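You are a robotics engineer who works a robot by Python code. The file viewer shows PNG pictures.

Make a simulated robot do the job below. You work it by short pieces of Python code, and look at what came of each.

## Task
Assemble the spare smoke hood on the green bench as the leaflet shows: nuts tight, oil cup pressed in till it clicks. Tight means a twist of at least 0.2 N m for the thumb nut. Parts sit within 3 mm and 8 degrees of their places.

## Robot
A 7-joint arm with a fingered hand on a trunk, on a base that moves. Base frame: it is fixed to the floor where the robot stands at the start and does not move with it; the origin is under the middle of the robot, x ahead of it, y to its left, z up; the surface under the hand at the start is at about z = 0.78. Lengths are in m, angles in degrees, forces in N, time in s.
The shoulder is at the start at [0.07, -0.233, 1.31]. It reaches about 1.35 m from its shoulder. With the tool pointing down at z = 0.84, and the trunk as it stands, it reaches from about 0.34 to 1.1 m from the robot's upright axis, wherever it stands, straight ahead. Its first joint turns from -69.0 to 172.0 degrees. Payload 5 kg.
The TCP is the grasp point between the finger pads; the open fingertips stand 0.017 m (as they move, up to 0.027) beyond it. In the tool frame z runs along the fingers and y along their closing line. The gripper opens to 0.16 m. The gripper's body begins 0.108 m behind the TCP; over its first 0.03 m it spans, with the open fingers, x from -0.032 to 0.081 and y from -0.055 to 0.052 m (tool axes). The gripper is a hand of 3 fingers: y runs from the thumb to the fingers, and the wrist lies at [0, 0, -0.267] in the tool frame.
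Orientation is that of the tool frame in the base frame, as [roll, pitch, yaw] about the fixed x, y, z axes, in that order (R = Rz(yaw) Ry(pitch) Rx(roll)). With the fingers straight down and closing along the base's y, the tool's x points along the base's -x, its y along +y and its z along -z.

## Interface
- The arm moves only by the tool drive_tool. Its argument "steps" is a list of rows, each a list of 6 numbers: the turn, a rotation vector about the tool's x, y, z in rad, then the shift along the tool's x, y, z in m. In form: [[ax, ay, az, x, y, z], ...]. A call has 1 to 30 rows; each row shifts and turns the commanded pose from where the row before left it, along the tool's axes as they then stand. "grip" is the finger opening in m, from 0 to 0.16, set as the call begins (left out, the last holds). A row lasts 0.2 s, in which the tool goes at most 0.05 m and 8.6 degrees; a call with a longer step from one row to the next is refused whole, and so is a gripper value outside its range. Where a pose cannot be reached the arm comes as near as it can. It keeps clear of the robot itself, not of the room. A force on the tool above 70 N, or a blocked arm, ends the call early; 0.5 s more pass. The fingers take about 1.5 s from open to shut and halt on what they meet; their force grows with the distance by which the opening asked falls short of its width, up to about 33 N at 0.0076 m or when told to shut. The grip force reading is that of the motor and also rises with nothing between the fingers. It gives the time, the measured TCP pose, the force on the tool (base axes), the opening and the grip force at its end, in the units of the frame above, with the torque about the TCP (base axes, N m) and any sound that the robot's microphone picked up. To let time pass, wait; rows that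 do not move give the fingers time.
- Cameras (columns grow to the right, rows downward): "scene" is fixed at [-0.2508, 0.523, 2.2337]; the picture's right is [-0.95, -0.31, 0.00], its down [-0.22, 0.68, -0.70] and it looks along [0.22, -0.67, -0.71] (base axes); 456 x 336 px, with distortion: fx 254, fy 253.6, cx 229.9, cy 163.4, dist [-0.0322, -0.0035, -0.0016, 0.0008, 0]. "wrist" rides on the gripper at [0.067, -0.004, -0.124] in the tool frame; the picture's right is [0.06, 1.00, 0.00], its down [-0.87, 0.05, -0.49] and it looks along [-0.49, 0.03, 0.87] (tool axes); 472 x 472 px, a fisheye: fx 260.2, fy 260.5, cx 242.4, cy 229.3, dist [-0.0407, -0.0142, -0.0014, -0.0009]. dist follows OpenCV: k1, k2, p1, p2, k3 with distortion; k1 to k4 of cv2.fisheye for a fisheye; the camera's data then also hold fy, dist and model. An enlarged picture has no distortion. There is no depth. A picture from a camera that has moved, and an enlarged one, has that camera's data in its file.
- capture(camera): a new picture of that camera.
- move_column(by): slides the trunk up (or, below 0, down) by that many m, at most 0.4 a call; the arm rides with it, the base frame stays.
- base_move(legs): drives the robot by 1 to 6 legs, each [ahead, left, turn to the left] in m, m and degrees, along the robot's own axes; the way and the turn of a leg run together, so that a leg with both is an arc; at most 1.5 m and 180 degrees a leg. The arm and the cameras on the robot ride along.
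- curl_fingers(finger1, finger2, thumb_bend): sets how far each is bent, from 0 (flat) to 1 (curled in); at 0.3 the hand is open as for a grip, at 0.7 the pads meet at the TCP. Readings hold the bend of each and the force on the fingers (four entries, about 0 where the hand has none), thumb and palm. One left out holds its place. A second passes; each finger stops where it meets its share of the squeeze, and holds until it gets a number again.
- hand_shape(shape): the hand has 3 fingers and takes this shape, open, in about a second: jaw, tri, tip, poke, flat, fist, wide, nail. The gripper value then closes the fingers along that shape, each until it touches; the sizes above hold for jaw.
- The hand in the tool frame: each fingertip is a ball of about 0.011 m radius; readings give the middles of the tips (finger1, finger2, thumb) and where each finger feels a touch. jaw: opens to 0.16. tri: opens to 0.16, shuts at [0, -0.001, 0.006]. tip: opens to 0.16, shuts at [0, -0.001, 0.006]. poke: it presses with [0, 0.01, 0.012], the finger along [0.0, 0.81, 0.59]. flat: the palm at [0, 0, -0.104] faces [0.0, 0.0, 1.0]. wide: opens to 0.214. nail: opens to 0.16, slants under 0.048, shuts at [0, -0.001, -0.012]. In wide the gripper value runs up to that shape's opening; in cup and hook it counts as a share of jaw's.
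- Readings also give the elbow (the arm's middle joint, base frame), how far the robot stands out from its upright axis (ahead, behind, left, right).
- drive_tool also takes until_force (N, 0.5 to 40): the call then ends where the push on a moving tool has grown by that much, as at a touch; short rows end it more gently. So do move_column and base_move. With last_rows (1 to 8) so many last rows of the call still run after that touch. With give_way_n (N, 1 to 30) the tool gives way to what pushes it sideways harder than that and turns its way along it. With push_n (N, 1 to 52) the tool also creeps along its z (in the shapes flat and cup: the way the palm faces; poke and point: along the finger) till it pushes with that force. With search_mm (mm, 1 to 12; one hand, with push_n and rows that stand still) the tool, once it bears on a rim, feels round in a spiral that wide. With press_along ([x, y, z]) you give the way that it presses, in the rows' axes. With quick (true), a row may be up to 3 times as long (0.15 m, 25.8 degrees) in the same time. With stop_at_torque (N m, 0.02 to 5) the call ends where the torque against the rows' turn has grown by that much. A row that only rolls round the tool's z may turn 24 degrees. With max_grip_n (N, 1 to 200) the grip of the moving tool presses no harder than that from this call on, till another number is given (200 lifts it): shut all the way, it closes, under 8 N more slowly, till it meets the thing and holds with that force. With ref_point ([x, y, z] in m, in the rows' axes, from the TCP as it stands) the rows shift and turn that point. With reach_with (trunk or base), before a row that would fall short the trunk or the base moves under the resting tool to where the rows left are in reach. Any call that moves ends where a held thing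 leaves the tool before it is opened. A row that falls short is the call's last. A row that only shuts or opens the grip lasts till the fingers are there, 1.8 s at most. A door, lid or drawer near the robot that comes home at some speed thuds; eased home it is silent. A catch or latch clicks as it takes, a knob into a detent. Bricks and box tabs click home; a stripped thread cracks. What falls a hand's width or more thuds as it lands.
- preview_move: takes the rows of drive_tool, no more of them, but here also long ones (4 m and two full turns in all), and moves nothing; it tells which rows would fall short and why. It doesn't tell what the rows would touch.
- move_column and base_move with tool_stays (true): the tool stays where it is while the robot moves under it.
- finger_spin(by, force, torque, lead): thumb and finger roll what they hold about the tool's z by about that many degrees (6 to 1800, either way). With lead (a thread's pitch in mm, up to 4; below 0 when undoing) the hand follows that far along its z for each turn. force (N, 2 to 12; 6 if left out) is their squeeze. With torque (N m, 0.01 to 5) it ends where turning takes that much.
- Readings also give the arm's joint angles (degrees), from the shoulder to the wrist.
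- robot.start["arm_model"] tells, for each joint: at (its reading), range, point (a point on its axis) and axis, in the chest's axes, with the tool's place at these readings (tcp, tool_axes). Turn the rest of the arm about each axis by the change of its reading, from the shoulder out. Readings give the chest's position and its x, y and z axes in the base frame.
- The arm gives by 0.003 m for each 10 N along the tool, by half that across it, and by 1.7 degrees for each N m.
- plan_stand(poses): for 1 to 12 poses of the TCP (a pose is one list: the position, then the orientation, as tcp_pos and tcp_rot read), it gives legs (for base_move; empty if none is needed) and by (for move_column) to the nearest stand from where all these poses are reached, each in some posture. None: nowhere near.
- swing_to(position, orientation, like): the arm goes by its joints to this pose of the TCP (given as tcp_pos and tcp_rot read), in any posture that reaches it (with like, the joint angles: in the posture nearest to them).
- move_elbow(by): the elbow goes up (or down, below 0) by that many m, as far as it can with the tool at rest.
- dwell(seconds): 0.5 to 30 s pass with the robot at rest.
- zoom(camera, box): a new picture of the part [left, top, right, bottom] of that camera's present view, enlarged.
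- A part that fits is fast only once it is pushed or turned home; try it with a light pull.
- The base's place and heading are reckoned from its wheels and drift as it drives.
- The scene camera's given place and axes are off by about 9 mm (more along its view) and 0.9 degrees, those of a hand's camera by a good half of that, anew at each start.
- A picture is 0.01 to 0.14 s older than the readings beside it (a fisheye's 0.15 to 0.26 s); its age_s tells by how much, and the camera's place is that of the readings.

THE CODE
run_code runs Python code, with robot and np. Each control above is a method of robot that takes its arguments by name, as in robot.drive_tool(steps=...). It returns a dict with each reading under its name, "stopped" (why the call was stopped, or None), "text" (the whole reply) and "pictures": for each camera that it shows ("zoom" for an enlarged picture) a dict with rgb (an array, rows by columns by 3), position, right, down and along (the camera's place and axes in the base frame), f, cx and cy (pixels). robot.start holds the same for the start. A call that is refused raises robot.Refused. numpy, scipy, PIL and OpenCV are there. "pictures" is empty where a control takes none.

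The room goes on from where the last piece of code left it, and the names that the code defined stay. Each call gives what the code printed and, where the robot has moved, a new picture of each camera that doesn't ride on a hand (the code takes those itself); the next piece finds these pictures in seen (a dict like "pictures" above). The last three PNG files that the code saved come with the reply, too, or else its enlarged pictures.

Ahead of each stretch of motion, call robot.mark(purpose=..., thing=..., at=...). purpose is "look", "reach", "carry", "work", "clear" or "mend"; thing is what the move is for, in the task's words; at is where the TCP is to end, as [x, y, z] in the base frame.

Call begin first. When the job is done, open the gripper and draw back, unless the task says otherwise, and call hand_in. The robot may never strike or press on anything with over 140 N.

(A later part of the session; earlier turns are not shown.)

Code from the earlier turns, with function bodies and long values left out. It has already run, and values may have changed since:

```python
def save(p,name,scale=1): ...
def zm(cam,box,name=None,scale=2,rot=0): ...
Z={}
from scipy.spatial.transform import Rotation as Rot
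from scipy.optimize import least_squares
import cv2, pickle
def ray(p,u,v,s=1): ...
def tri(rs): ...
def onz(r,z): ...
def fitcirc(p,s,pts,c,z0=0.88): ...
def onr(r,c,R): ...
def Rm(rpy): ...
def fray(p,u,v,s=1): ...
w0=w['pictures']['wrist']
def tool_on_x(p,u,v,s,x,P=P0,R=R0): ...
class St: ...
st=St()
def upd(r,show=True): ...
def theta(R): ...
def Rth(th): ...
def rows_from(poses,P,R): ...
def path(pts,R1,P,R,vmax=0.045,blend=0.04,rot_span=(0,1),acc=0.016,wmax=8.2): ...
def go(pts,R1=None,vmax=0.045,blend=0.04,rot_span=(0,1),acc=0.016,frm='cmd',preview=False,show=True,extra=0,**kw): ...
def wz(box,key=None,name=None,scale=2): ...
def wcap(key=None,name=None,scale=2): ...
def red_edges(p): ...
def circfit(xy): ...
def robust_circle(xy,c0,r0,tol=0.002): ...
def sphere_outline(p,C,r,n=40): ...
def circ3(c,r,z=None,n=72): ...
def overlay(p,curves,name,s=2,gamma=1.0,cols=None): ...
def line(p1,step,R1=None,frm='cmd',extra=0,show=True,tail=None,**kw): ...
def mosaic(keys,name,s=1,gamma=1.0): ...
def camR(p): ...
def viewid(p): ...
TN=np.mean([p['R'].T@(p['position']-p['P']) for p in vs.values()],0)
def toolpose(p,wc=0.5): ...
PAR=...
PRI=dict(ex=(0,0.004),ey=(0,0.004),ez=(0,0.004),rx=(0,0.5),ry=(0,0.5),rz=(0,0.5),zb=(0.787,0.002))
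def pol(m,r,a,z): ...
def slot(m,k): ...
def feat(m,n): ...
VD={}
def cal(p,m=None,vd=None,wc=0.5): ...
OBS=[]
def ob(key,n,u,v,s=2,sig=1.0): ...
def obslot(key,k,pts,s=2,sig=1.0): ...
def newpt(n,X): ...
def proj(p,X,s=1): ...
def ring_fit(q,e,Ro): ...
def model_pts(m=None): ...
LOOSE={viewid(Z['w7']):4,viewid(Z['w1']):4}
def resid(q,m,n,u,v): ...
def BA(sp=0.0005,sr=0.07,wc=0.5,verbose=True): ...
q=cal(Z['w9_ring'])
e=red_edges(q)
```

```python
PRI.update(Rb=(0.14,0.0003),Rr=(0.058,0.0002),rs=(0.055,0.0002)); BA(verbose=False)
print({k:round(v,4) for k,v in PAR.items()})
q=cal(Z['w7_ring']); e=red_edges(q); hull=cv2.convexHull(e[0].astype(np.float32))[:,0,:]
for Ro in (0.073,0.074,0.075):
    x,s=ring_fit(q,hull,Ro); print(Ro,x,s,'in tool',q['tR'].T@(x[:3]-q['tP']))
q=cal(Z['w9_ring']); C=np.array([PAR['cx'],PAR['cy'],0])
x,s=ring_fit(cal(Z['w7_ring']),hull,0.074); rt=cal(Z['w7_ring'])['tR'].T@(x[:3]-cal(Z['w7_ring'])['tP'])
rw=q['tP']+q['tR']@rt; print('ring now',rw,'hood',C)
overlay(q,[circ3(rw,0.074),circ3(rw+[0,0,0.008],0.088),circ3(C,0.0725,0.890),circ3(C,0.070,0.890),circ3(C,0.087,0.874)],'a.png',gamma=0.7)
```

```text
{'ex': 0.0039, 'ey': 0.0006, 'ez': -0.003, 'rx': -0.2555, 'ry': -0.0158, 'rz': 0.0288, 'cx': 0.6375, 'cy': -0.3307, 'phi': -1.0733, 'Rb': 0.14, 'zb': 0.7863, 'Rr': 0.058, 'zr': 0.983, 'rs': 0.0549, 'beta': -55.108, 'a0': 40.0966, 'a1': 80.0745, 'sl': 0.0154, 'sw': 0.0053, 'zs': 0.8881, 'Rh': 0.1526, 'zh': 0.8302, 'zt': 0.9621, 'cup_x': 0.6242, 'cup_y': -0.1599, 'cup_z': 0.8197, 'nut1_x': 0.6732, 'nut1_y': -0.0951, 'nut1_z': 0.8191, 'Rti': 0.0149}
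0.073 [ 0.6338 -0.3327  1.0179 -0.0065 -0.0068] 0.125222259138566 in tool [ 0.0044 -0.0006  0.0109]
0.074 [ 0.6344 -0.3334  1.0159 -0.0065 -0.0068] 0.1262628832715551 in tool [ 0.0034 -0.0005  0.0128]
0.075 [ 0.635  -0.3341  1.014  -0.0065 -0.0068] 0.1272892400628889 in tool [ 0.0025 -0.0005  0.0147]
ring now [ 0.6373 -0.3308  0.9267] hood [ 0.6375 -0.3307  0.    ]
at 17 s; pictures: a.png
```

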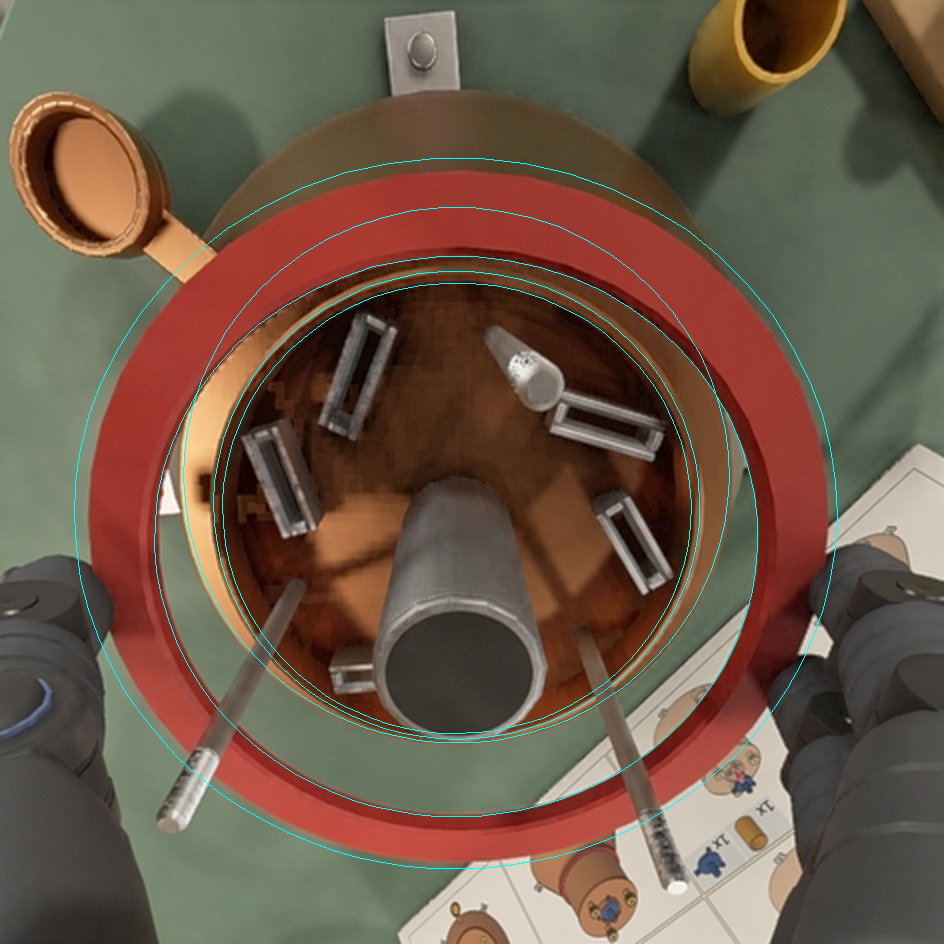

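```python
robot.mark(purpose='carry',thing='red ring',at=[0.6393,-0.3325,0.887])
r=line([st.cP*[1,1,0]+[0,0,0.908],st.cP*[1,1,0]+[0,0,0.882]],[0.005,0.003],until_force=3)
print(r['finger forces'],r['fingertips'])
wcap('w10','a.png'); zm('scene',[125,165,175,205],'b.png',2);
```

```text
time_s=20.1 | tcp_pos=[0.6386, -0.3329, 0.8898] | tcp_rot=[180.0, 0.0, 125.8] | wrist_force=[0.6, 0.9, 0.9] | wrist_torque=[-0.03, 0.08, -0.03] | grip_width=0.1649 | finger_force=10.1 | stopped=stopped in row 15: the force on the tool changed by as much as was asked; the commanded pose now lies on the row's line, as far along as the tool got th=35.8 j [-54.8, 138.6, 30.1, 120.8, -48.1, 5.9, 122.0]
   > touch: [[0.0151, 0.0859, 0.005], [-0.0131, 0.0868, 0.005], [-0.0004, -0.0863, 0.0062]]
   > joints allow a turn about the tool's z of: [50.0, -290.0]
   > stopped in row 15: the force on the tool changed by as much as was asked; the commanded pose now lies on the row's line, as far along as the tool got
[4.7, 4.6, 0.0, 0.0, 8.8, 0.0] [[0.0146, 0.0957, 0.0043], [-0.0147, 0.0937, 0.0035], [0.0005, -0.0958, 0.004]]
at 20 s; pictures: scene, a.png, b.png
```

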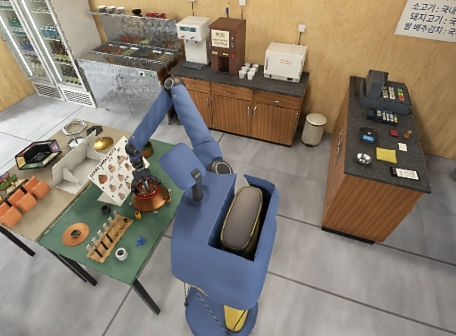

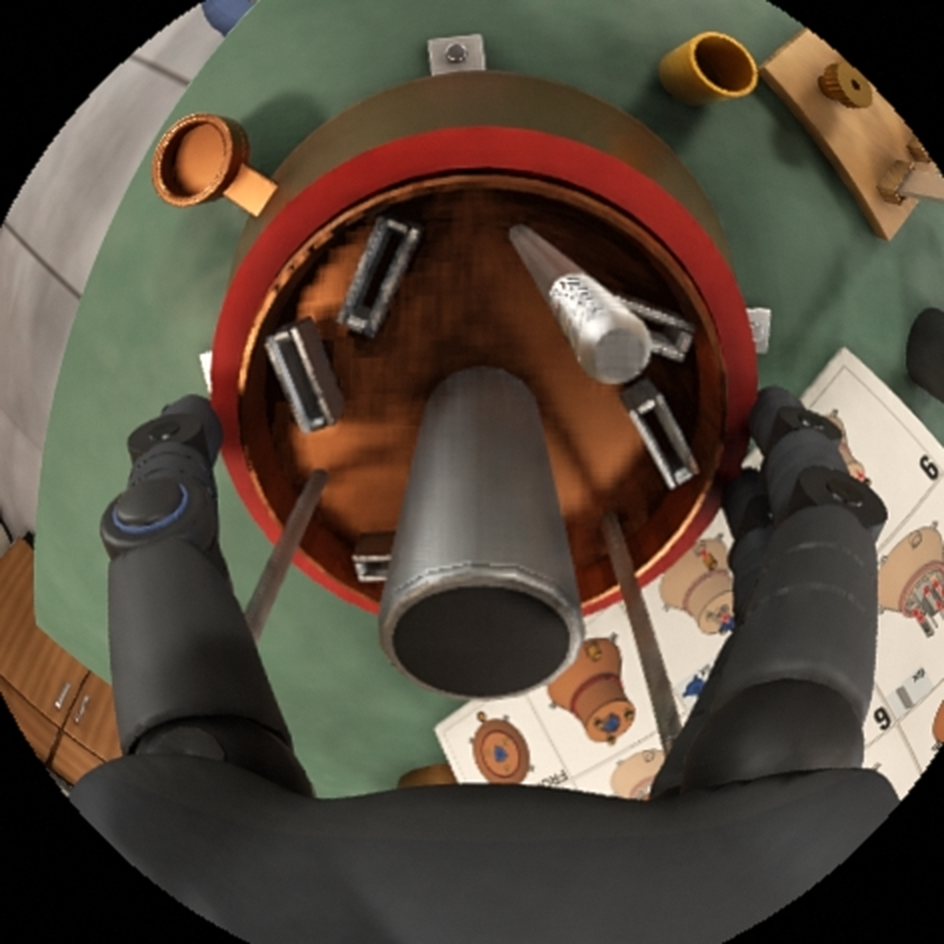

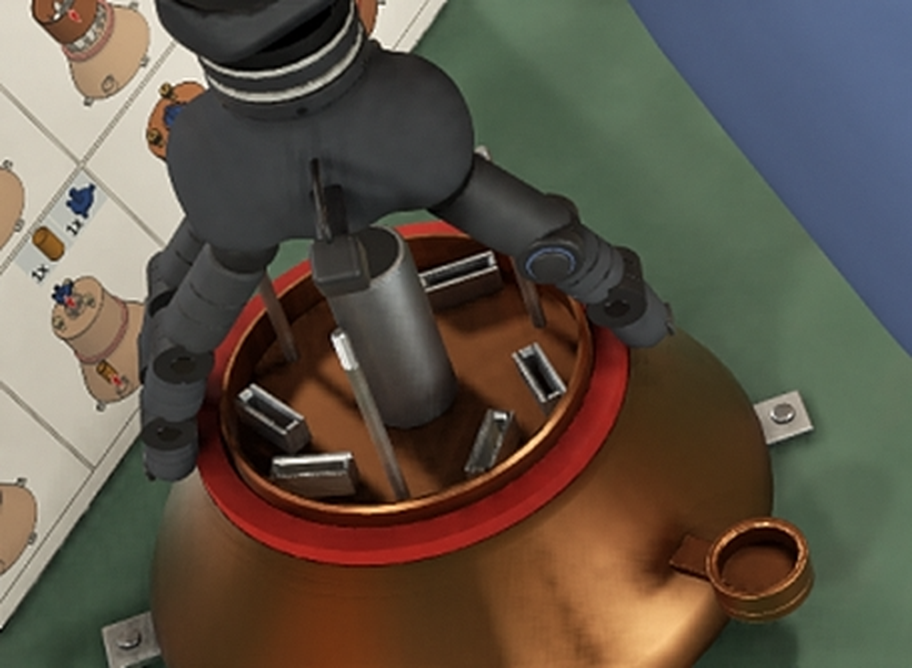

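```python
print('grey',onz(ray(cal(Z['w_rack']),860,429,2),0.82))
G=onz(ray(cal(Z['w_rack']),860,429,2),0.82)
robot.mark(purpose='clear',thing='red ring',at=[0.6386,-0.3329,1.02])
upd(robot.drive_tool(steps=[[0]*6],grip=0.19))
robot.mark(purpose='reach',thing='grey filter',at=[G[0],G[1],0.90])
P=st.cP.copy()
go([[P[0],P[1],1.035],[G[0]+0.01,G[1]-0.06,1.02],[G[0],G[1],0.91]],81.4,blend=[0.035,0.09],rot_span=(0.25,0.95))
upd(robot.hand_shape(shape='jaw'))
wcap('w11','a.png'); zm('scene',[125,165,175,205],'b.png',2);
```

```text
grey [0.5658 0.1077 0.82  ]
time_s=21.6 | tcp_pos=[0.6385, -0.333, 0.8896] | tcp_rot=[179.7, -0.1, 125.9] | wrist_force=[-0.2, -0.7, -0.3] | wrist_torque=[0.0, 0.02, 0.02] | grip_width=0.1913 | finger_force=0.2 | stopped=None th=35.9 j [-54.8, 138.4, 30.0, 120.9, -48.0, 5.7, 121.9]
   > mean force: [0.3, -0.09, 0.36]
   > joints allow a turn about the tool's z of: [50.0, -290.0]
time_s=24.8 | tcp_pos=[0.5998, -0.1029, 1.0243] | tcp_rot=[179.7, -0.2, 148.0] | wrist_force=[0.3, 0.1, -0.4] | wrist_torque=[0.04, 0.0, 0.01] | grip_width=0.1916 | finger_force=0.0 | stopped=None th=58.0 j [-66.3, 147.0, 70.8, 126.4, -73.4, 12.1, 123.9]
   > out of reach, approached as far as the arm can: row 10 (row 10: joint 1, 2 at its end (1 is at the shoulder); short by 0.012 m and 1.0 degrees)
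   > joints allow a turn about the tool's z of: [40.0, -290.0]
   err mm [  34.01 -210.57  114.3 ] deg [  0.35   0.08 -23.4 ]
time_s=25.7 | tcp_pos=[0.5995, -0.1021, 1.0246] | tcp_rot=[179.7, -0.2, 148.0] | wrist_force=[-0.3, -0.5, 0.1] | wrist_torque=[0.02, -0.01, -0.02] | grip_width=0.1601 | finger_force=0.0 | stopped=None th=58.0 j [-66.3, 147.0, 70.8, 126.4, -73.4, 12.2, 124.0]
at 26 s; pictures: scene, a.png, b.png
```

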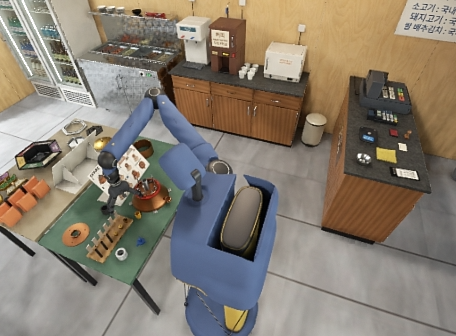

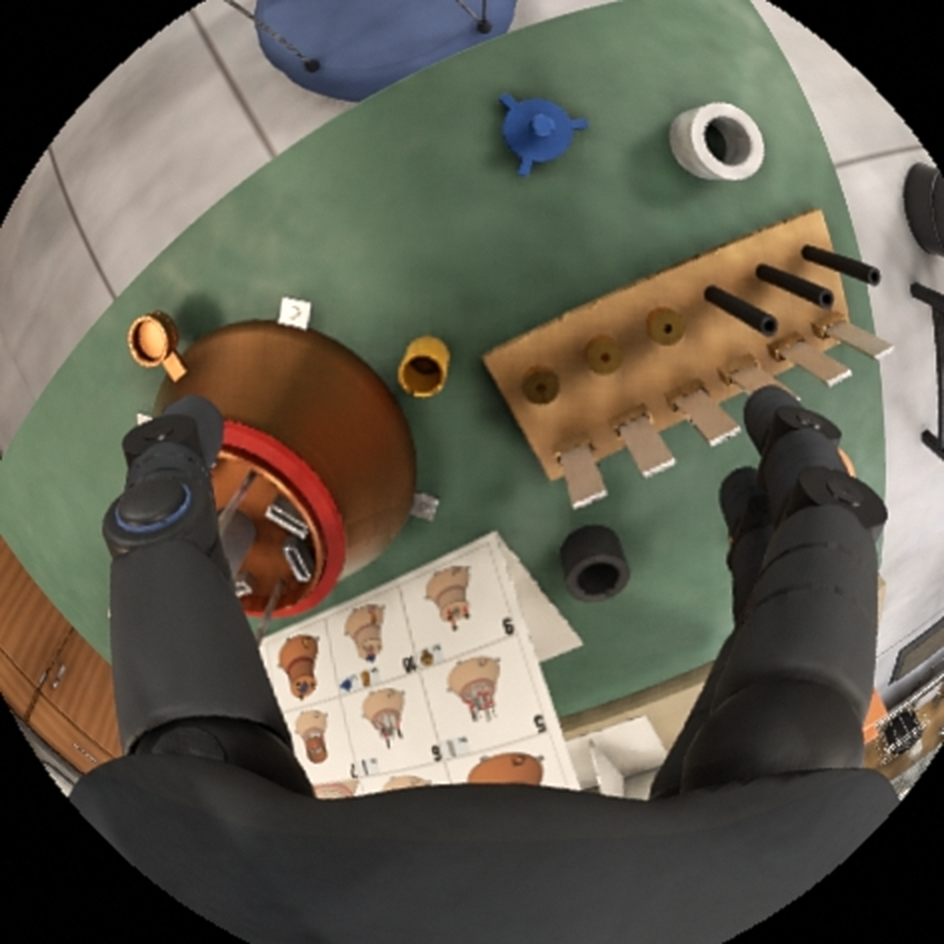

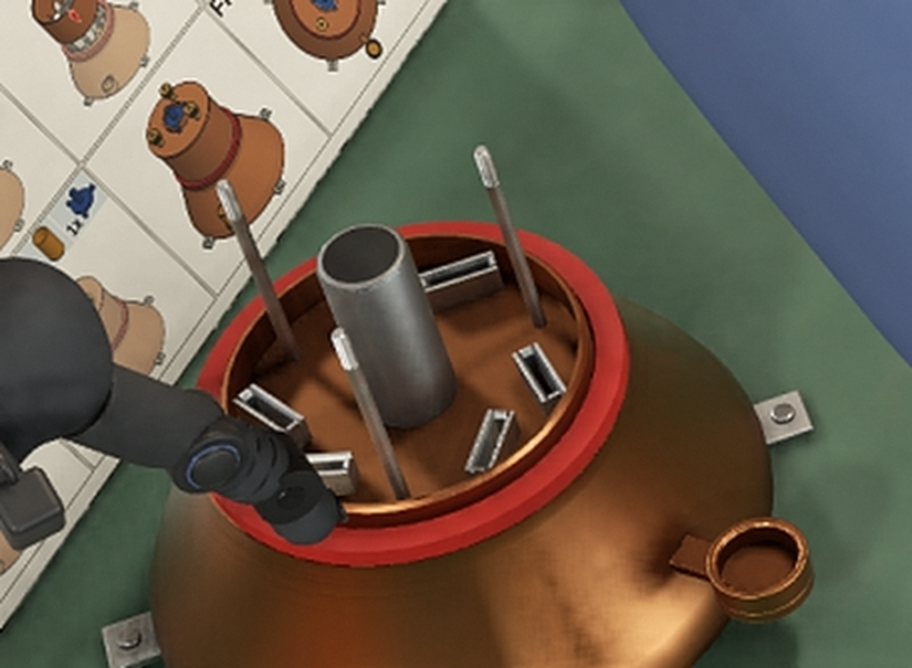

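```python
st.cP,st.cR=st.P.copy(),Rth(58)
wz([320,30,400,110],'w11_grey'); wz([230,30,310,110],'w11_cap'); wz([235,150,335,255],'w11_r1'); wz([300,140,400,235],'w11_r2'); wz([345,95,455,205],'w11_r3'); wz([260,245,340,325],'w11_black')
wz([45,135,170,215],'w11_h'); wz([160,150,240,270],'w11_cup'); wz([100,225,180,305],'w11_s')
print(onz(ray(cal(Z['w11_black']),450,520,2),0.82))
def pose(x,y,z,th): return [x,y,z,180,0,((th+90+180)%360)-180]
poses=[pose(.6375,-.331,.89,81),pose(.6375,-.331,1.09,81),pose(.566,.108,.81,81),pose(.566,.108,.98,81),pose(.735,.15,.87,180),pose(.735,.15,1.0,180),pose(.675,.15,1.0,81),pose(.83,.1,.8,81),pose(.88,-.72,.85,81),pose(.51,-.01,.8,81),pose(.485,-.328,.85,81),pose(.6,-.1,1.09,81)]
print(robot.plan_stand(poses=poses))
go([[G[0]+0.01,G[1]-0.06,1.02],[G[0],G[1],0.91]],81.4,preview=True)
print(st.r['text'])
```

```text
[ 0.8675 -0.1246  0.82  ]
{'stopped': None, 'text': 'legs: []\nby: 0.0', 'legs': [], 'by': 0.0, 'pictures': {}}
9 would fall short: row 1, 2, 3, 4, 5, 6, 7, 8 (row 1: joint 1, 2 at its end (1 is at the shoulder); short by 0.007 m and 1.0 degrees; another posture of the arm reaches the last pose; with reach_with the robot looks for a place from which the rows are in reach)
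fingertips at the last pose, as now bent (base frame): [[0.565, 0.203, 0.906], [0.595, 0.199, 0.906], [0.552, 0.02, 0.906]]
time_s: 25.7
tcp_pos: [0.5995, -0.1021, 1.0246]
tcp_rot: [179.7, -0.2, 148.0]
wrist_force: [-0.3, -0.5, 0.1]
wrist_torque: [0.02, -0.01, -0.02]
grip_width: 0.1601
finger_force: 0.0
shape: jaw
bend: [0.29, 0.29, 0.23]
finger forces: [0.0, 0.0, 0.1, 0.0, 0.0, 0.1]
fingertips: [[0.0162, 0.0917, 0.005], [-0.0146, 0.0911, 0.0055], [-0.0003, -0.0924, 0.0045]]
joint angles: [-66.3, 147.0, 70.8, 126.4, -73.4, 12.2, 124.0]
elbow: [0.5256, -0.5077, 1.497]
trunk travel left (down, up): [-0.7, 0.24]
robot x, y, heading: [-0.0003, -0.001, 0.1]
stands out: [0.676, 0.28, 0.28, 0.604]
chest position: [0.005, -0.005, 1.3093]
chest axes: [[1.0, 0.0, -0.0043], [0.0, 1.0, 0.0034], [0.0043, -0.0034, 1.0]]
at 26 s; pictures: scene, 105_zoom.png, 106_zoom.png, 107_zoom.png
```

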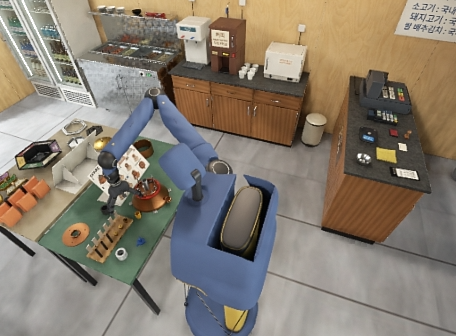

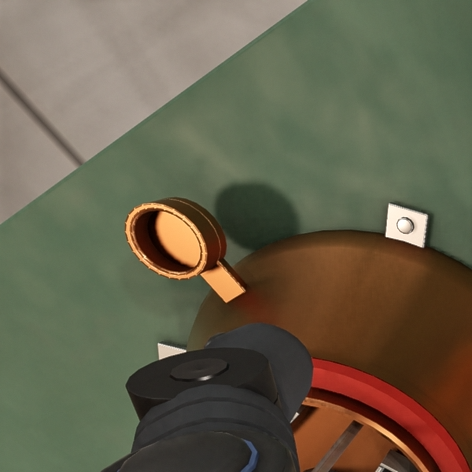

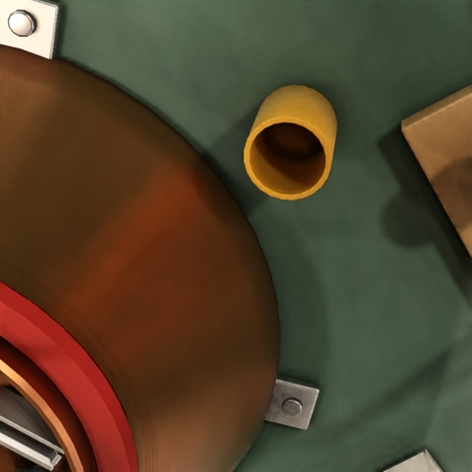

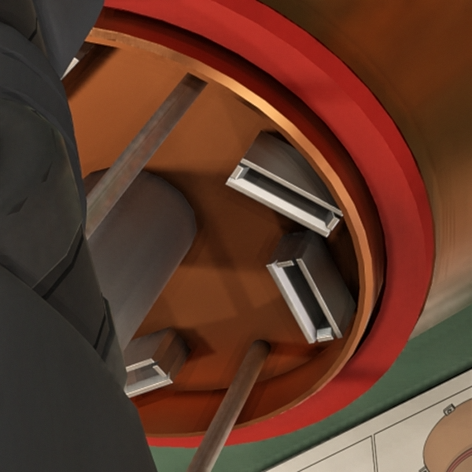

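```python
AM=robot.start['arm_model']; AX=np.array(AM['axis']); AX/=np.linalg.norm(AX,axis=1)[:,None]; PT=np.array(AM['point']); Q0=np.array(AM['at']); RG=np.array(AM['range'])
TA=np.array(AM['tool_axes']).T; U,_,Vt=np.linalg.svd(TA); TA=U@Vt
def fk(q,col=0.0,full=False):
    R=np.eye(3); t=np.zeros(3); pts=[]; axs=[]
    for i in range(7):
        pts.append(R@PT[i]+t); axs.append(R@AX[i])
        Ri=cv2.Rodrigues(AX[i]*np.radians(q[i]-Q0[i]))[0]
        t=t+R@(PT[i]-Ri@PT[i]); R=R@Ri
    Rc=np.array(st.r['chest axes']).T; pc=np.array(st.r['chest position'])+[0,0,col]
    P=Rc@(R@np.array(AM['tcp'])+t)+pc
    if full: return P,Rc@R@TA,np.array(pts)@Rc.T+pc,np.array(axs)@Rc.T
    return P,Rc@R@TA
print(fk(st.r['joint angles']),st.P)
def ik(P,R,q0,col=0.0,j1=None):
    q=np.array(q0,float)
    if j1 is not None: q[0]=j1
    for it in range(60):
        p,r,pts,axs=fk(q,col,True)
        e=np.r_[P-p,0.3*cv2.Rodrigues(R@r.T)[0].ravel()]
        if np.linalg.norm(e)<1e-4: return q
        J=np.r_[np.cross(axs,p-pts).T,0.3*axs.T]
        if j1 is not None: J[:,0]=0
        dq=J.T@np.linalg.solve(J@J.T+1e-4*np.eye(6),e); dq*=min(1,0.3/np.abs(dq).max())
        q+=np.degrees(dq)
    return None
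def margin(q): return np.min(np.minimum(q-RG[:,0],RG[:,1]-q))
tests=dict(hood_lo=(.6375,-.331,.89),hood_hi=(.6375,-.331,1.09),grey=(.566,.108,.81),grey_hi=(.566,.108,.98),vane6=(.735,.15,.87),vane6hi=(.735,.15,1.0),mid=(.66,-.1,1.09),lid=(.85,.12,.8),shell=(.88,-.72,.85),shell_hi=(.8,-.6,1.09),cap=(.51,-.01,.8),holder=(.485,-.328,.85),black=(.87,-.12,.81))
for col in (0,0.12):
  print('col',col)
  for n,P in tests.items():
    out=[]
    for j1 in (60,75,90,105,120,135,150):
        q=ik(np.array(P),Rth(120),[114,33,-109,126,-73,12,60],col,j1)
        if q is not None: out.append(f"{np.round(q).astype(int).tolist()}m{margin(q):.0f}")
    print(n,' '.join(o for o in out if 'm-' not in o))
```

```text
(array([ 0.5961, -0.0969,  1.0269]), array([[-0.8471,  0.5314,  0.0019],
       [ 0.5314,  0.8471,  0.0008],
       [-0.0011,  0.0017, -1.    ]])) [ 0.5995 -0.1021  1.0246]
col 0
hood_lo [90, 57, -98, 118, -83, -4, 31]m1 [105, 55, -118, 119, -72, 0, 32]m12 [120, 47, -141, 120, -56, 4, 35]m6
hood_hi [135, 50, -133, 122, -71, 20, 35]m13
grey [90, 10, -108, 112, -73, -7, 71]m11 [105, 2, -126, 114, -52, 1, 77]m21 [120, -13, -146, 115, -23, 6, 86]m1
grey_hi [105, 11, -103, 118, -75, 8, 76]m9 [120, 6, -120, 119, -53, 14, 80]m25 [135, -6, -137, 120, -27, 19, 87]m10
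vane6 [90, 7, -100, 88, -80, 0, 51]m4 [105, 1, -122, 91, -58, 14, 60]m24 [120, -12, -147, 95, -25, 25, 76]m0
vane6hi [105, 6, -105, 92, -76, 14, 55]m8 [120, 0, -126, 95, -51, 27, 65]m21
mid [120, 31, -112, 117, -73, 20, 54]m11 [135, 23, -133, 119, -51, 26, 59]m14
lid [90, 3, -111, 69, -71, 7, 37]m13 [105, -7, -141, 75, -40, 26, 57]m6
shell [90, 49, -109, 46, -76, 13, -31]m8
shell_hi 
cap [90, 21, -112, 126, -72, -13, 72]m12 [105, 12, -130, 126, -51, -8, 76]m17
holder [90, 64, -106, 136, -78, -12, 41]m6 [105, 61, -126, 137, -69, -11, 41]m7
black [90, 24, -108, 79, -72, 3, 26]m12 [105, 15, -138, 83, -48, 19, 39]m9
col 0.12
hood_lo [75, 56, -93, 112, -79, -14, 25]m5 [90, 54, -114, 113, -68, -9, 28]m16 [105, 47, -137, 114, -53, -4, 32]m10
hood_hi [105, 57, -107, 121, -82, 5, 33]m2 [120, 52, -128, 121, -69, 8, 34]m15
grey [75, 11, -105, 104, -76, -19, 62]m8 [90, 4, -125, 106, -56, -9, 69]m22 [105, -11, -146, 107, -30, -1, 81]m1
grey_hi [90, 11, -101, 114, -79, -5, 72]m5 [105, 6, -119, 115, -59, 2, 76]m25 [120, -6, -137, 117, -34, 8, 83]m10
vane6 [75, 6, -92, 80, -84, -14, 44]m0 [90, 3, -116, 84, -64, 2, 52]m20 [105, -9, -141, 88, -37, 16, 68]m6
vane6hi [90, 7, -98, 88, -81, 0, 51]m3 [105, 2, -120, 92, -60, 14, 60]m24 [120, -11, -145, 95, -28, 25, 75]m2
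mid [105, 33, -107, 117, -76, 7, 53]m8 [120, 26, -128, 118, -56, 13, 57]m19
lid [75, 2, -98, 58, -74, -8, 26]m10 [90, -4, -132, 65, -51, 17, 45]m15
shell [60, 39, -23, 24, -83, -51, -62]m1 [75, 44, -90, 33, -75, 3, -41]m9 [90, 42, -138, 46, -52, 31, -16]m9
shell_hi [105, 59, -112, 81, -82, 9, -9]m2 [120, 53, -139, 84, -68, 20, -3]m8
cap [75, 23, -109, 117, -73, -24, 63]m11 [90, 14, -129, 118, -54, -17, 68]m18
holder [60, 63, -86, 128, -79, -25, 32]m5 [75, 62, -105, 128, -71, -23, 33]m13 [90, 59, -125, 129, -61, -21, 35]m15
black [75, 23, -95, 70, -74, -9, 16]m10 [90, 18, -126, 74, -54, 9, 30]m21
at 26 s; pictures: none, as the robot has not moved
```

```python
qa=np.array(st.r['joint angles'])
for zt in (0.92,1.0):
    qb=ik(np.array([.566,.108,zt]),Rth(81.4),[114,6,-120,126,-60,12,110],0,114); print(qb)
    for s in np.linspace(0,1,9):
        p,r=fk(qa+(qb-qa)*s); print(round(s,2),p,r[:,2])
print('first branch with base shifted left')
for dy,col in ((0.25,0),(0.3,0),(0.3,0.12),(0.35,0.0)):
  print('dy',dy,'col',col)
  for n,P in tests.items():
    best=None
    for j1 in (-60,-45,-30,-15,0,15,30):
        q=ik(np.array(P)-[0,dy,0],Rth(120),[-40,130,20,110,-55,12,30],col,j1)
        if q is not None and (best is None or margin(q)>margin(best)): best=q
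    print('  ',n,None if best is None else (np.round(best).astype(int).tolist(),round(margin(best))))
```

```text
[ 114.        4.8743 -120.9718  117.7341  -54.0695    8.6845  117.6672]
0.0 [ 0.5961 -0.0969  1.0269] [ 0.0019  0.0008 -1.    ]
0.12 [ 0.6431 -0.3431  1.0884] [ 0.1187 -0.0655 -0.9908]
0.25 [ 0.6027 -0.4948  1.0812] [ 0.1807  0.055  -0.982 ]
0.38 [ 0.5785 -0.4928  1.002 ] [ 0.2308  0.314  -0.9209]
0.5 [ 0.6071 -0.3433  0.9383] [ 0.2029  0.5935 -0.7788]
0.62 [ 0.6272 -0.1171  0.9445] [ 0.0363  0.7561 -0.6534]
0.75 [0.5835 0.0823 0.9733] [-0.1805  0.7052 -0.6857]
0.88 [0.5261 0.167  0.9533] [-0.2358  0.4274 -0.8728]
1.0 [0.566 0.108 0.92 ] [ 0.  0. -1.]
[ 114.        9.5084 -110.0667  118.5911  -64.8506   13.2853  116.4933]
0.0 [ 0.5961 -0.0969  1.0269] [ 0.0019  0.0008 -1.    ]
0.12 [ 0.6425 -0.3385  1.098 ] [ 0.1194 -0.0777 -0.9898]
0.25 [ 0.6022 -0.4918  1.1041] [ 0.1763  0.0277 -0.984 ]
0.38 [ 0.5748 -0.5037  1.0377] [ 0.2223  0.2745 -0.9356]
0.5 [ 0.6012 -0.3772  0.9783] [ 0.2009  0.5498 -0.8108]
0.62 [ 0.6303 -0.1715  0.9832] [ 0.0518  0.7183 -0.6938]
0.75 [0.6044 0.024  1.0196] [-0.1499  0.6809 -0.7168]
0.88 [0.5522 0.1291 1.0209] [-0.2089  0.4183 -0.884 ]
1.0 [0.566 0.108 1.   ] [ 0.  0. -1.]
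first branch with base shifted left
dy 0.25 col 0
   hood_lo ([-45, 121, 16, 108, -52, 11, 8], 21)
   hood_hi ([-30, 117, 26, 108, -76, 20, 4], 8)
   grey ([-60, 169, 23, 126, -25, -3, 64], -22)
   grey_hi ([-60, 146, 56, 132, -62, 8, 62], 1)
   vane6 ([-60, 168, 31, 107, -34, 15, 57], -21)
   vane6hi ([-60, 156, 52, 108, -59, 19, 50], -9)
   mid ([-45, 130, 46, 118, -71, 21, 31], 13)
   lid None
   shell None
   shell_hi ([-60, 130, 35, 46, -80, 35, -40], 4)
   cap ([-60, 154, 17, 133, -28, -11, 52], -7)
   holder ([-30, 99, 9, 122, -68, -4, 4], 16)
   black None
dy 0.3 col 0
   hood_lo ([-45, 116, 18, 103, -57, 11, 1], 21)
   hood_hi ([-30, 114, 27, 103, -80, 19, -3], 4)
   grey ([-60, 162, 22, 127, -27, -4, 58], -15)
   grey_hi ([-60, 140, 55, 132, -65, 7, 57], 6)
   vane6 ([-60, 163, 31, 108, -36, 14, 52], -16)
   vane6hi ([-60, 151, 52, 109, -61, 18, 46], -4)
   mid ([-45, 125, 46, 116, -75, 20, 24], 9)
   lid None
   shell None
   shell_hi ([-60, 135, 13, 41, -66, 54, -36], 6)
   cap ([-60, 143, 19, 132, -35, -11, 44], 4)
   holder ([-60, 89, 47, 117, -78, -6, -4], 6)
   black None
dy 0.3 col 0.12
   hood_lo ([-60, 119, 20, 99, -45, 8, 2], 6)
   hood_hi ([-45, 109, 34, 104, -74, 10, -3], 10)
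   grey ([30, 32, -40, 113, -118, -40, 39], -34)
   grey_hi ([-60, 152, 34, 129, -42, -2, 57], -5)
   vane6 None
   vane6hi ([-60, 162, 33, 108, -38, 14, 52], -15)
   mid ([-45, 134, 26, 117, -52, 14, 29], 13)
   lid None
   shell None
   shell_hi None
   cap ([30, 53, -49, 120, -96, -34, 27], -12)
   holder ([0, 81, -20, 110, -74, -15, -10], 10)
   black None
dy 0.35 col 0.0
   hood_lo ([-45, 113, 19, 99, -60, 12, -5], 21)
   hood_hi ([-30, 112, 27, 98, -82, 18, -10], 2)
   grey ([-60, 155, 21, 127, -31, -5, 52], -8)
   grey_hi ([-60, 133, 55, 132, -68, 7, 51], 6)
   vane6 ([-60, 158, 30, 108, -38, 13, 47], -11)
   vane6hi ([-60, 146, 52, 109, -63, 17, 41], 1)
   mid ([-30, 135, 19, 115, -55, 26, 23], 12)
   lid None
   shell None
   shell_hi ([-60, 138, -7, 40, -36, 68, -15], 6)
   cap ([-60, 132, 22, 131, -42, -10, 36], 6)
   holder ([-60, 87, 49, 112, -80, -6, -11], 4)
   black None
at 26 s; pictures: none, as the robot has not moved
```

```python
def segdist(p,a,b):
    t=np.clip((p-a)@(b-a)/((b-a)@(b-a)),0,1); return np.linalg.norm(p-a-t*(b-a))
col=0.12; pa,_=fk(qa,col); res=[]
HP=np.array([[0,0.1,0.017],[0,-0.1,0.017],[0.08,0,-0.12],[0,0,0]])
for x in (0.5,0.58,0.66):
  for y in (-0.4,-0.3,-0.2,-0.1,0.05):
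    for z in (1.08,1.14):
      for j1 in (105,115,125):
        qb=ik(np.array([x,y,z]),Rth(81.4),[114,30,-120,126,-60,12,110],col,j1)
        if qb is None or margin(qb)<3: continue
        pb,_=fk(qb,col); tr=[fk(qa+(qb-qa)*s,col) for s in np.linspace(0,1,21)]
        dev=max(segdist(p,pa,pb) for p,r in tr); zmin=min(p[2] for p,r in tr); hz=min((p+HP@r.T)[:,2].min() for p,r in tr)
        L=sum(np.linalg.norm(a[0]-b[0]) for a,b in zip(tr[:-1],tr[1:]))+np.linalg.norm(pb-[.566,.108,.95])
        res.append((round(dev,3),x,y,z,j1,round(min(pa[2],pb[2])-zmin,3),round(hz,3),round(L,2),np.round(qb).tolist()))
for r_ in sorted(res)[:14]: print(r_)
print(tri([fray(w0,451,750,2),ray(robot.zoom(camera='scene',box=[85,135,155,205])['pictures']['zoom'],495,8,2)]))
```

```text
(np.float64(0.25), 0.58, -0.4, 1.14, 125, np.float64(0.051), np.float64(1.046), np.float64(1.53), [125.0, 64.0, -124.0, 127.0, -79.0, 10.0, 68.0])
(np.float64(0.26), 0.5, -0.4, 1.08, 125, np.float64(0.026), np.float64(1.015), np.float64(1.5), [125.0, 69.0, -131.0, 136.0, -76.0, 3.0, 72.0])
(np.float64(0.264), 0.58, -0.4, 1.08, 125, np.float64(0.042), np.float64(0.995), np.float64(1.54), [125.0, 62.0, -134.0, 126.0, -71.0, 6.0, 68.0])
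(np.float64(0.272), 0.5, -0.3, 1.14, 125, np.float64(0.037), np.float64(1.056), np.float64(1.38), [125.0, 58.0, -122.0, 141.0, -75.0, 10.0, 88.0])
(np.float64(0.274), 0.66, -0.4, 1.14, 125, np.float64(0.074), np.float64(1.019), np.float64(1.6), [125.0, 57.0, -129.0, 116.0, -75.0, 13.0, 63.0])
(np.float64(0.276), 0.58, -0.4, 1.08, 115, np.float64(0.032), np.float64(1.009), np.float64(1.51), [115.0, 65.0, -120.0, 126.0, -78.0, 4.0, 67.0])
(np.float64(0.28), 0.66, -0.4, 1.08, 125, np.float64(0.063), np.float64(0.968), np.float64(1.61), [125.0, 54.0, -138.0, 116.0, -65.0, 10.0, 64.0])
(np.float64(0.289), 0.5, -0.3, 1.08, 125, np.float64(0.028), np.float64(1.004), np.float64(1.41), [125.0, 54.0, -133.0, 140.0, -66.0, 2.0, 87.0])
(np.float64(0.289), 0.58, -0.3, 1.14, 125, np.float64(0.052), np.float64(1.039), np.float64(1.43), [125.0, 53.0, -125.0, 130.0, -72.0, 11.0, 81.0])
(np.float64(0.298), 0.5, -0.3, 1.08, 115, np.float64(0.024), np.float64(1.014), np.float64(1.37), [115.0, 58.0, -120.0, 140.0, -75.0, 2.0, 87.0])
(np.float64(0.299), 0.58, -0.3, 1.08, 125, np.float64(0.039), np.float64(0.989), np.float64(1.45), [125.0, 49.0, -135.0, 130.0, -63.0, 6.0, 81.0])
(np.float64(0.299), 0.66, -0.4, 1.08, 115, np.float64(0.051), np.float64(0.987), np.float64(1.58), [115.0, 59.0, -123.0, 115.0, -75.0, 7.0, 63.0])
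(np.float64(0.301), 0.58, -0.3, 1.14, 115, np.float64(0.047), np.float64(1.049), np.float64(1.41), [115.0, 56.0, -112.0, 130.0, -80.0, 10.0, 81.0])
(np.float64(0.314), 0.58, -0.3, 1.08, 115, np.float64(0.035), np.float64(1.001), np.float64(1.42), [115.0, 54.0, -121.0, 129.0, -73.0, 5.0, 80.0])
(array([ 0.9296, -0.604 ,  1.059 ]), [0.0011, 0.0011])
at 26 s; pictures: 111_zoom.png
```

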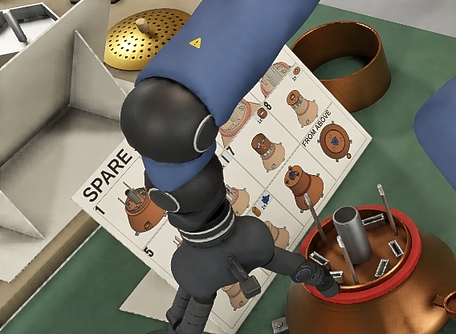

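```python
robot.mark(purpose='reach',thing='grey filter',at=[0.566,0.09,1.13])
upd(robot.move_column(by=0.12))
qb=ik(np.array([.566,.09,1.13]),Rth(81.4),[114,10,-110,120,-60,12,110],0,120); print(qb)
try:
    r=upd(robot.swing_to(position=[0.566,0.09,1.13],orientation=[180,0,171.4],like=[float(v) for v in qb]))
    st.cP,st.cR=np.array([0.566,0.09,1.13]),Rth(81.4)
except robot.Refused as e: print('refused',e)
```

```text
time_s=27.8 | tcp_pos=[0.6008, -0.1022, 1.144] | tcp_rot=[179.7, -0.1, 147.9] | wrist_force=[0.0, -0.1, 0.3] | wrist_torque=[0.0, 0.01, 0.01] | grip_width=0.1601 | finger_force=0.1 | stopped=None th=57.9 j [-66.4, 147.0, 70.7, 126.5, -73.3, 12.0, 124.0]
[ 120.        9.4127 -115.8516  120.6392  -57.7185   15.459   117.5241]
refused it found no way there; nothing moved
at 28 s; pictures: scene
```

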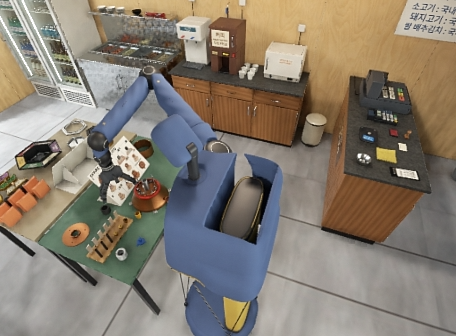

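```python
from scipy.optimize import minimize
qa=np.array(st.r['joint angles']); qb=ik(np.array([.566,.105,1.05]),Rth(81.4),[114,10,-110,120,-60,12,110],0,112); print(qb)
def evalpath(qs,n=11):
    out=[]
    for a,b in zip(qs[:-1],qs[1:]):
        tr=[fk(a+(b-a)*s) for s in np.linspace(0,1,n)]; pa,pb=tr[0][0],tr[-1][0]
        out.append((max(segdist(p,pa,pb) for p,r in tr),min(pa[2],pb[2])-min(p[2] for p,r in tr),min([(p+HP@r.T)[:,2].min() for p,r in tr if p[1]<-0.05]+[2]),sum(np.linalg.norm(x[0]-y[0]) for x,y in zip(tr[:-1],tr[1:])),max(np.degrees(np.arccos(-r[2,2]*0.99999)) for p,r in tr),max(p[0] for p,r in tr),min(p[0] for p,r in tr)))
    return np.array(out)
def cost(qm):
    e=evalpath([qa,qm,qb]); h=lambda x:np.maximum(0,x)
    return e[:,3].sum()+0.004*e[:,4].max()+20*h(e[:,0]-0.15).sum()+20*h(e[:,1]-0.025).sum()+20*h(1.07-e[:,2]).sum()+20*h(e[:,5]-0.70).sum()+20*h(0.5-e[:,6]).sum()+0.05*h(6-margin(qm))
s=minimize(cost,(qa+qb)/2,method='Powell',options=dict(maxfev=1500,xtol=0.5,ftol=1e-3)); qm=s.x; print(qm,s.fun); print(evalpath([qa,qm,qb],21))
for a,b in((qa,qm),(qm,qb)):
    for t in np.linspace(0,1,6): p,r=fk(a+(b-a)*t); print(p,r[:,2])
```

```text
[ 112.        6.8191 -117.3928  118.1024  -58.4241    8.2104  116.9168]
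code36:7: RuntimeWarning: invalid value encountered in arccos
  out.append((max(segdist(p,pa,pb) for p,r in tr),min(pa[2],pb[2])-min(p[2] for p,r in tr),min([(p+HP@r.T)[:,2].min() for p,r in tr if p[1]<-0.05]+[2]),sum(np.linalg.norm(x[0]-y[0]) for x,y in zip(tr[:-1],tr[1:])),max(np.degrees(np.arccos(-r[2,2]*0.99999)) for p,r in tr),max(p[0] for p,r in tr),min(p[0] for p,r in tr)))
[nan nan nan nan nan nan nan] nan
[[nan nan  2. nan nan nan nan]
 [nan nan  2. nan nan nan nan]]
[nan nan nan] [nan nan nan]
[nan nan nan] [nan nan nan]
[nan nan nan] [nan nan nan]
[nan nan nan] [nan nan nan]
[nan nan nan] [nan nan nan]
[nan nan nan] [nan nan nan]
[nan nan nan] [nan nan nan]
[nan nan nan] [nan nan nan]
[nan nan nan] [nan nan nan]
[nan nan nan] [nan nan nan]
[nan nan nan] [nan nan nan]
[nan nan nan] [nan nan nan]
at 28 s; pictures: none, as the robot has not moved
```

```python
def evalpath(qs,n=11):
    out=[]
    for a,b in zip(qs[:-1],qs[1:]):
        tr=[fk(a+(b-a)*s) for s in np.linspace(0,1,n)]; pa,pb=tr[0][0],tr[-1][0]
        out.append((max(segdist(p,pa,pb) for p,r in tr),min(pa[2],pb[2])-min(p[2] for p,r in tr),min([(p+HP@r.T)[:,2].min() for p,r in tr if p[1]<-0.05]+[2]),sum(np.linalg.norm(x[0]-y[0]) for x,y in zip(tr[:-1],tr[1:])),max(np.degrees(np.arccos(np.clip(-r[2,2],-1,1))) for p,r in tr),max(p[0] for p,r in tr),min(p[0] for p,r in tr)))
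    return np.array(out)
s=minimize(cost,(qa+qb)/2,method='Nelder-Mead',options=dict(maxfev=2000,initial_simplex=np.r_[[(qa+qb)/2],(qa+qb)/2+12*np.eye(7)])); qm=s.x; print(qm,s.fun); print(evalpath([qa,qm,qb],21))
for a,b in((qa,qm),(qm,qb)):
    for t in np.linspace(0,1,6): p,r=fk(a+(b-a)*t); print(p,r[:,2])
```

```text
[-17.6048 115.5251  -3.4316 137.9934 -15.7526  15.6042 165.9967] 1.1179301250706402
[[ 0.0428  0.0089  1.1103  0.2186 43.3493  0.5989  0.5264]
 [ 0.092   0.0026  1.083   0.6462 65.3526  0.5806  0.5023]]
[ 0.597  -0.0973  1.146 ] [ 0.0019  0.0009 -1.    ]
[ 0.5976 -0.1667  1.1396] [ 0.0014  0.0579 -0.9983]
[ 0.5861 -0.2229  1.1373] [ 0.0118  0.1648 -0.9863]
[ 0.5667 -0.2585  1.1378] [ 0.0459  0.314  -0.9483]
[ 0.5452 -0.2704  1.1423] [ 0.1081  0.4874 -0.8665]
[ 0.5264 -0.2613  1.1542] [ 0.192   0.6591 -0.7272]
[ 0.5264 -0.2613  1.1542] [ 0.192   0.6591 -0.7272]
[ 0.5559 -0.28    1.1238] [ 0.3267  0.7495 -0.5757]
[ 0.5805 -0.1358  1.0988] [ 0.1946  0.8806 -0.4321]
[0.5544 0.0619 1.1073] [-0.1196  0.8742 -0.4706]
[0.5023 0.1644 1.0797] [-0.2917  0.5673 -0.7702]
[0.566 0.105 1.05 ] [ 0.0001 -0.     -1.    ]
at 28 s; pictures: none, as the robot has not moved
```

```python
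qm2=qm.copy(); qm2[6]=150; print(evalpath([qa,qm2,qb],21))
pm,rm=fk(qm2); U,_,Vt=np.linalg.svd(rm); rm=U@Vt
robot.mark(purpose='reach',thing='grey filter',at=[0.566,0.105,1.05])
try:
    r=upd(robot.swing_to(position=[float(v) for v in pm],orientation=[float(v) for v in Rot.from_matrix(rm).as_euler('xyz',degrees=True)],like=[float(v) for v in qm2]))
    q1=np.array(r['joint angles']); e=evalpath([q1,qb],21); print(e)
    if e[0,2]>1.05 and e[0,0]<0.18:
        r=upd(robot.swing_to(position=[0.566,0.105,1.05],orientation=[180,0,171.4],like=[float(v) for v in qb]))
        st.cP,st.cR=np.array([0.566,0.105,1.05]),Rth(81.4)
except robot.Refused as e: print('refused',e)
```

```text
[[ 0.0428  0.0089  1.1058  0.2186 43.3493  0.5989  0.5264]
 [ 0.092   0.0026  1.0693  0.6462 65.3526  0.5806  0.5023]]
time_s=31.9 | tcp_pos=[0.5266, -0.2613, 1.1537] | tcp_rot=[167.1, -41.8, 92.7] | wrist_force=[-0.2, -0.6, 0.2] | wrist_torque=[0.01, 0.01, 0.02] | grip_width=0.1601 | finger_force=0.0 | stopped=None th=-6.0 j [-18.5, 114.1, -0.3, 138.5, -18.4, 14.7, 150.8]
[[ 0.0956  0.0021  1.0745  0.6481 65.2934  0.5791  0.4987]]
time_s=42.5 | tcp_pos=[0.566, 0.1052, 1.0492] | tcp_rot=[179.9, -0.1, 171.2] | wrist_force=[0.1, 0.1, -0.8] | wrist_torque=[0.03, -0.02, 0.01] | grip_width=0.1601 | finger_force=0.1 | stopped=None th=81.2 j [110.2, 7.4, -115.1, 118.0, -61.2, 7.5, 116.9]
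at 43 s; pictures: scene
```

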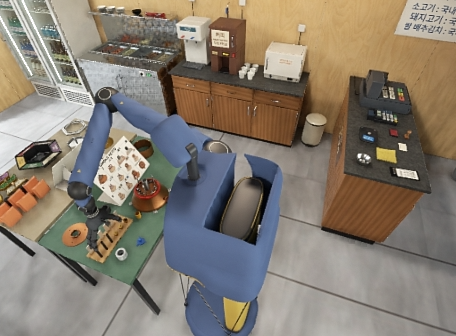

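```python
def wbox(X,half=40):
    p=cal(wcap(),vd={}); u,v=proj(p,X)[0]
    u=np.clip(u,half,472-half); v=np.clip(v,half,472-half)
    return [u-half,v-half,u+half,v+half]
def wat(X,key,name=None,half=40): return wz(wbox(np.array(X,float),half),key,name)
wcap('w12','a.png')
wat([.566,.108,.81],'w12_grey'); wat([.51,-.01,.8],'w12_cap'); wat([.675,-.045,.81],'w12_nuts',half=50); wat([.675,.105,.85],'w12_tubes',half=60)
wat([.735,-.045,.85],'w12_v1',half=50); wat([.735,.105,.85],'w12_v2',half=55); wat([.88,.11,.79],'w12_lid',half=55); wat([.624,-.16,.81],'w12_cup')
mosaic(['w12_grey','w11_grey','w12_cap','w11_cap'],'b.png',1); mosaic(['w12_nuts','w11_r1','w12_cup','w11_black'],'c.png',1)
```

```text
at 43 s; pictures: a.png, b.png, c.png
```

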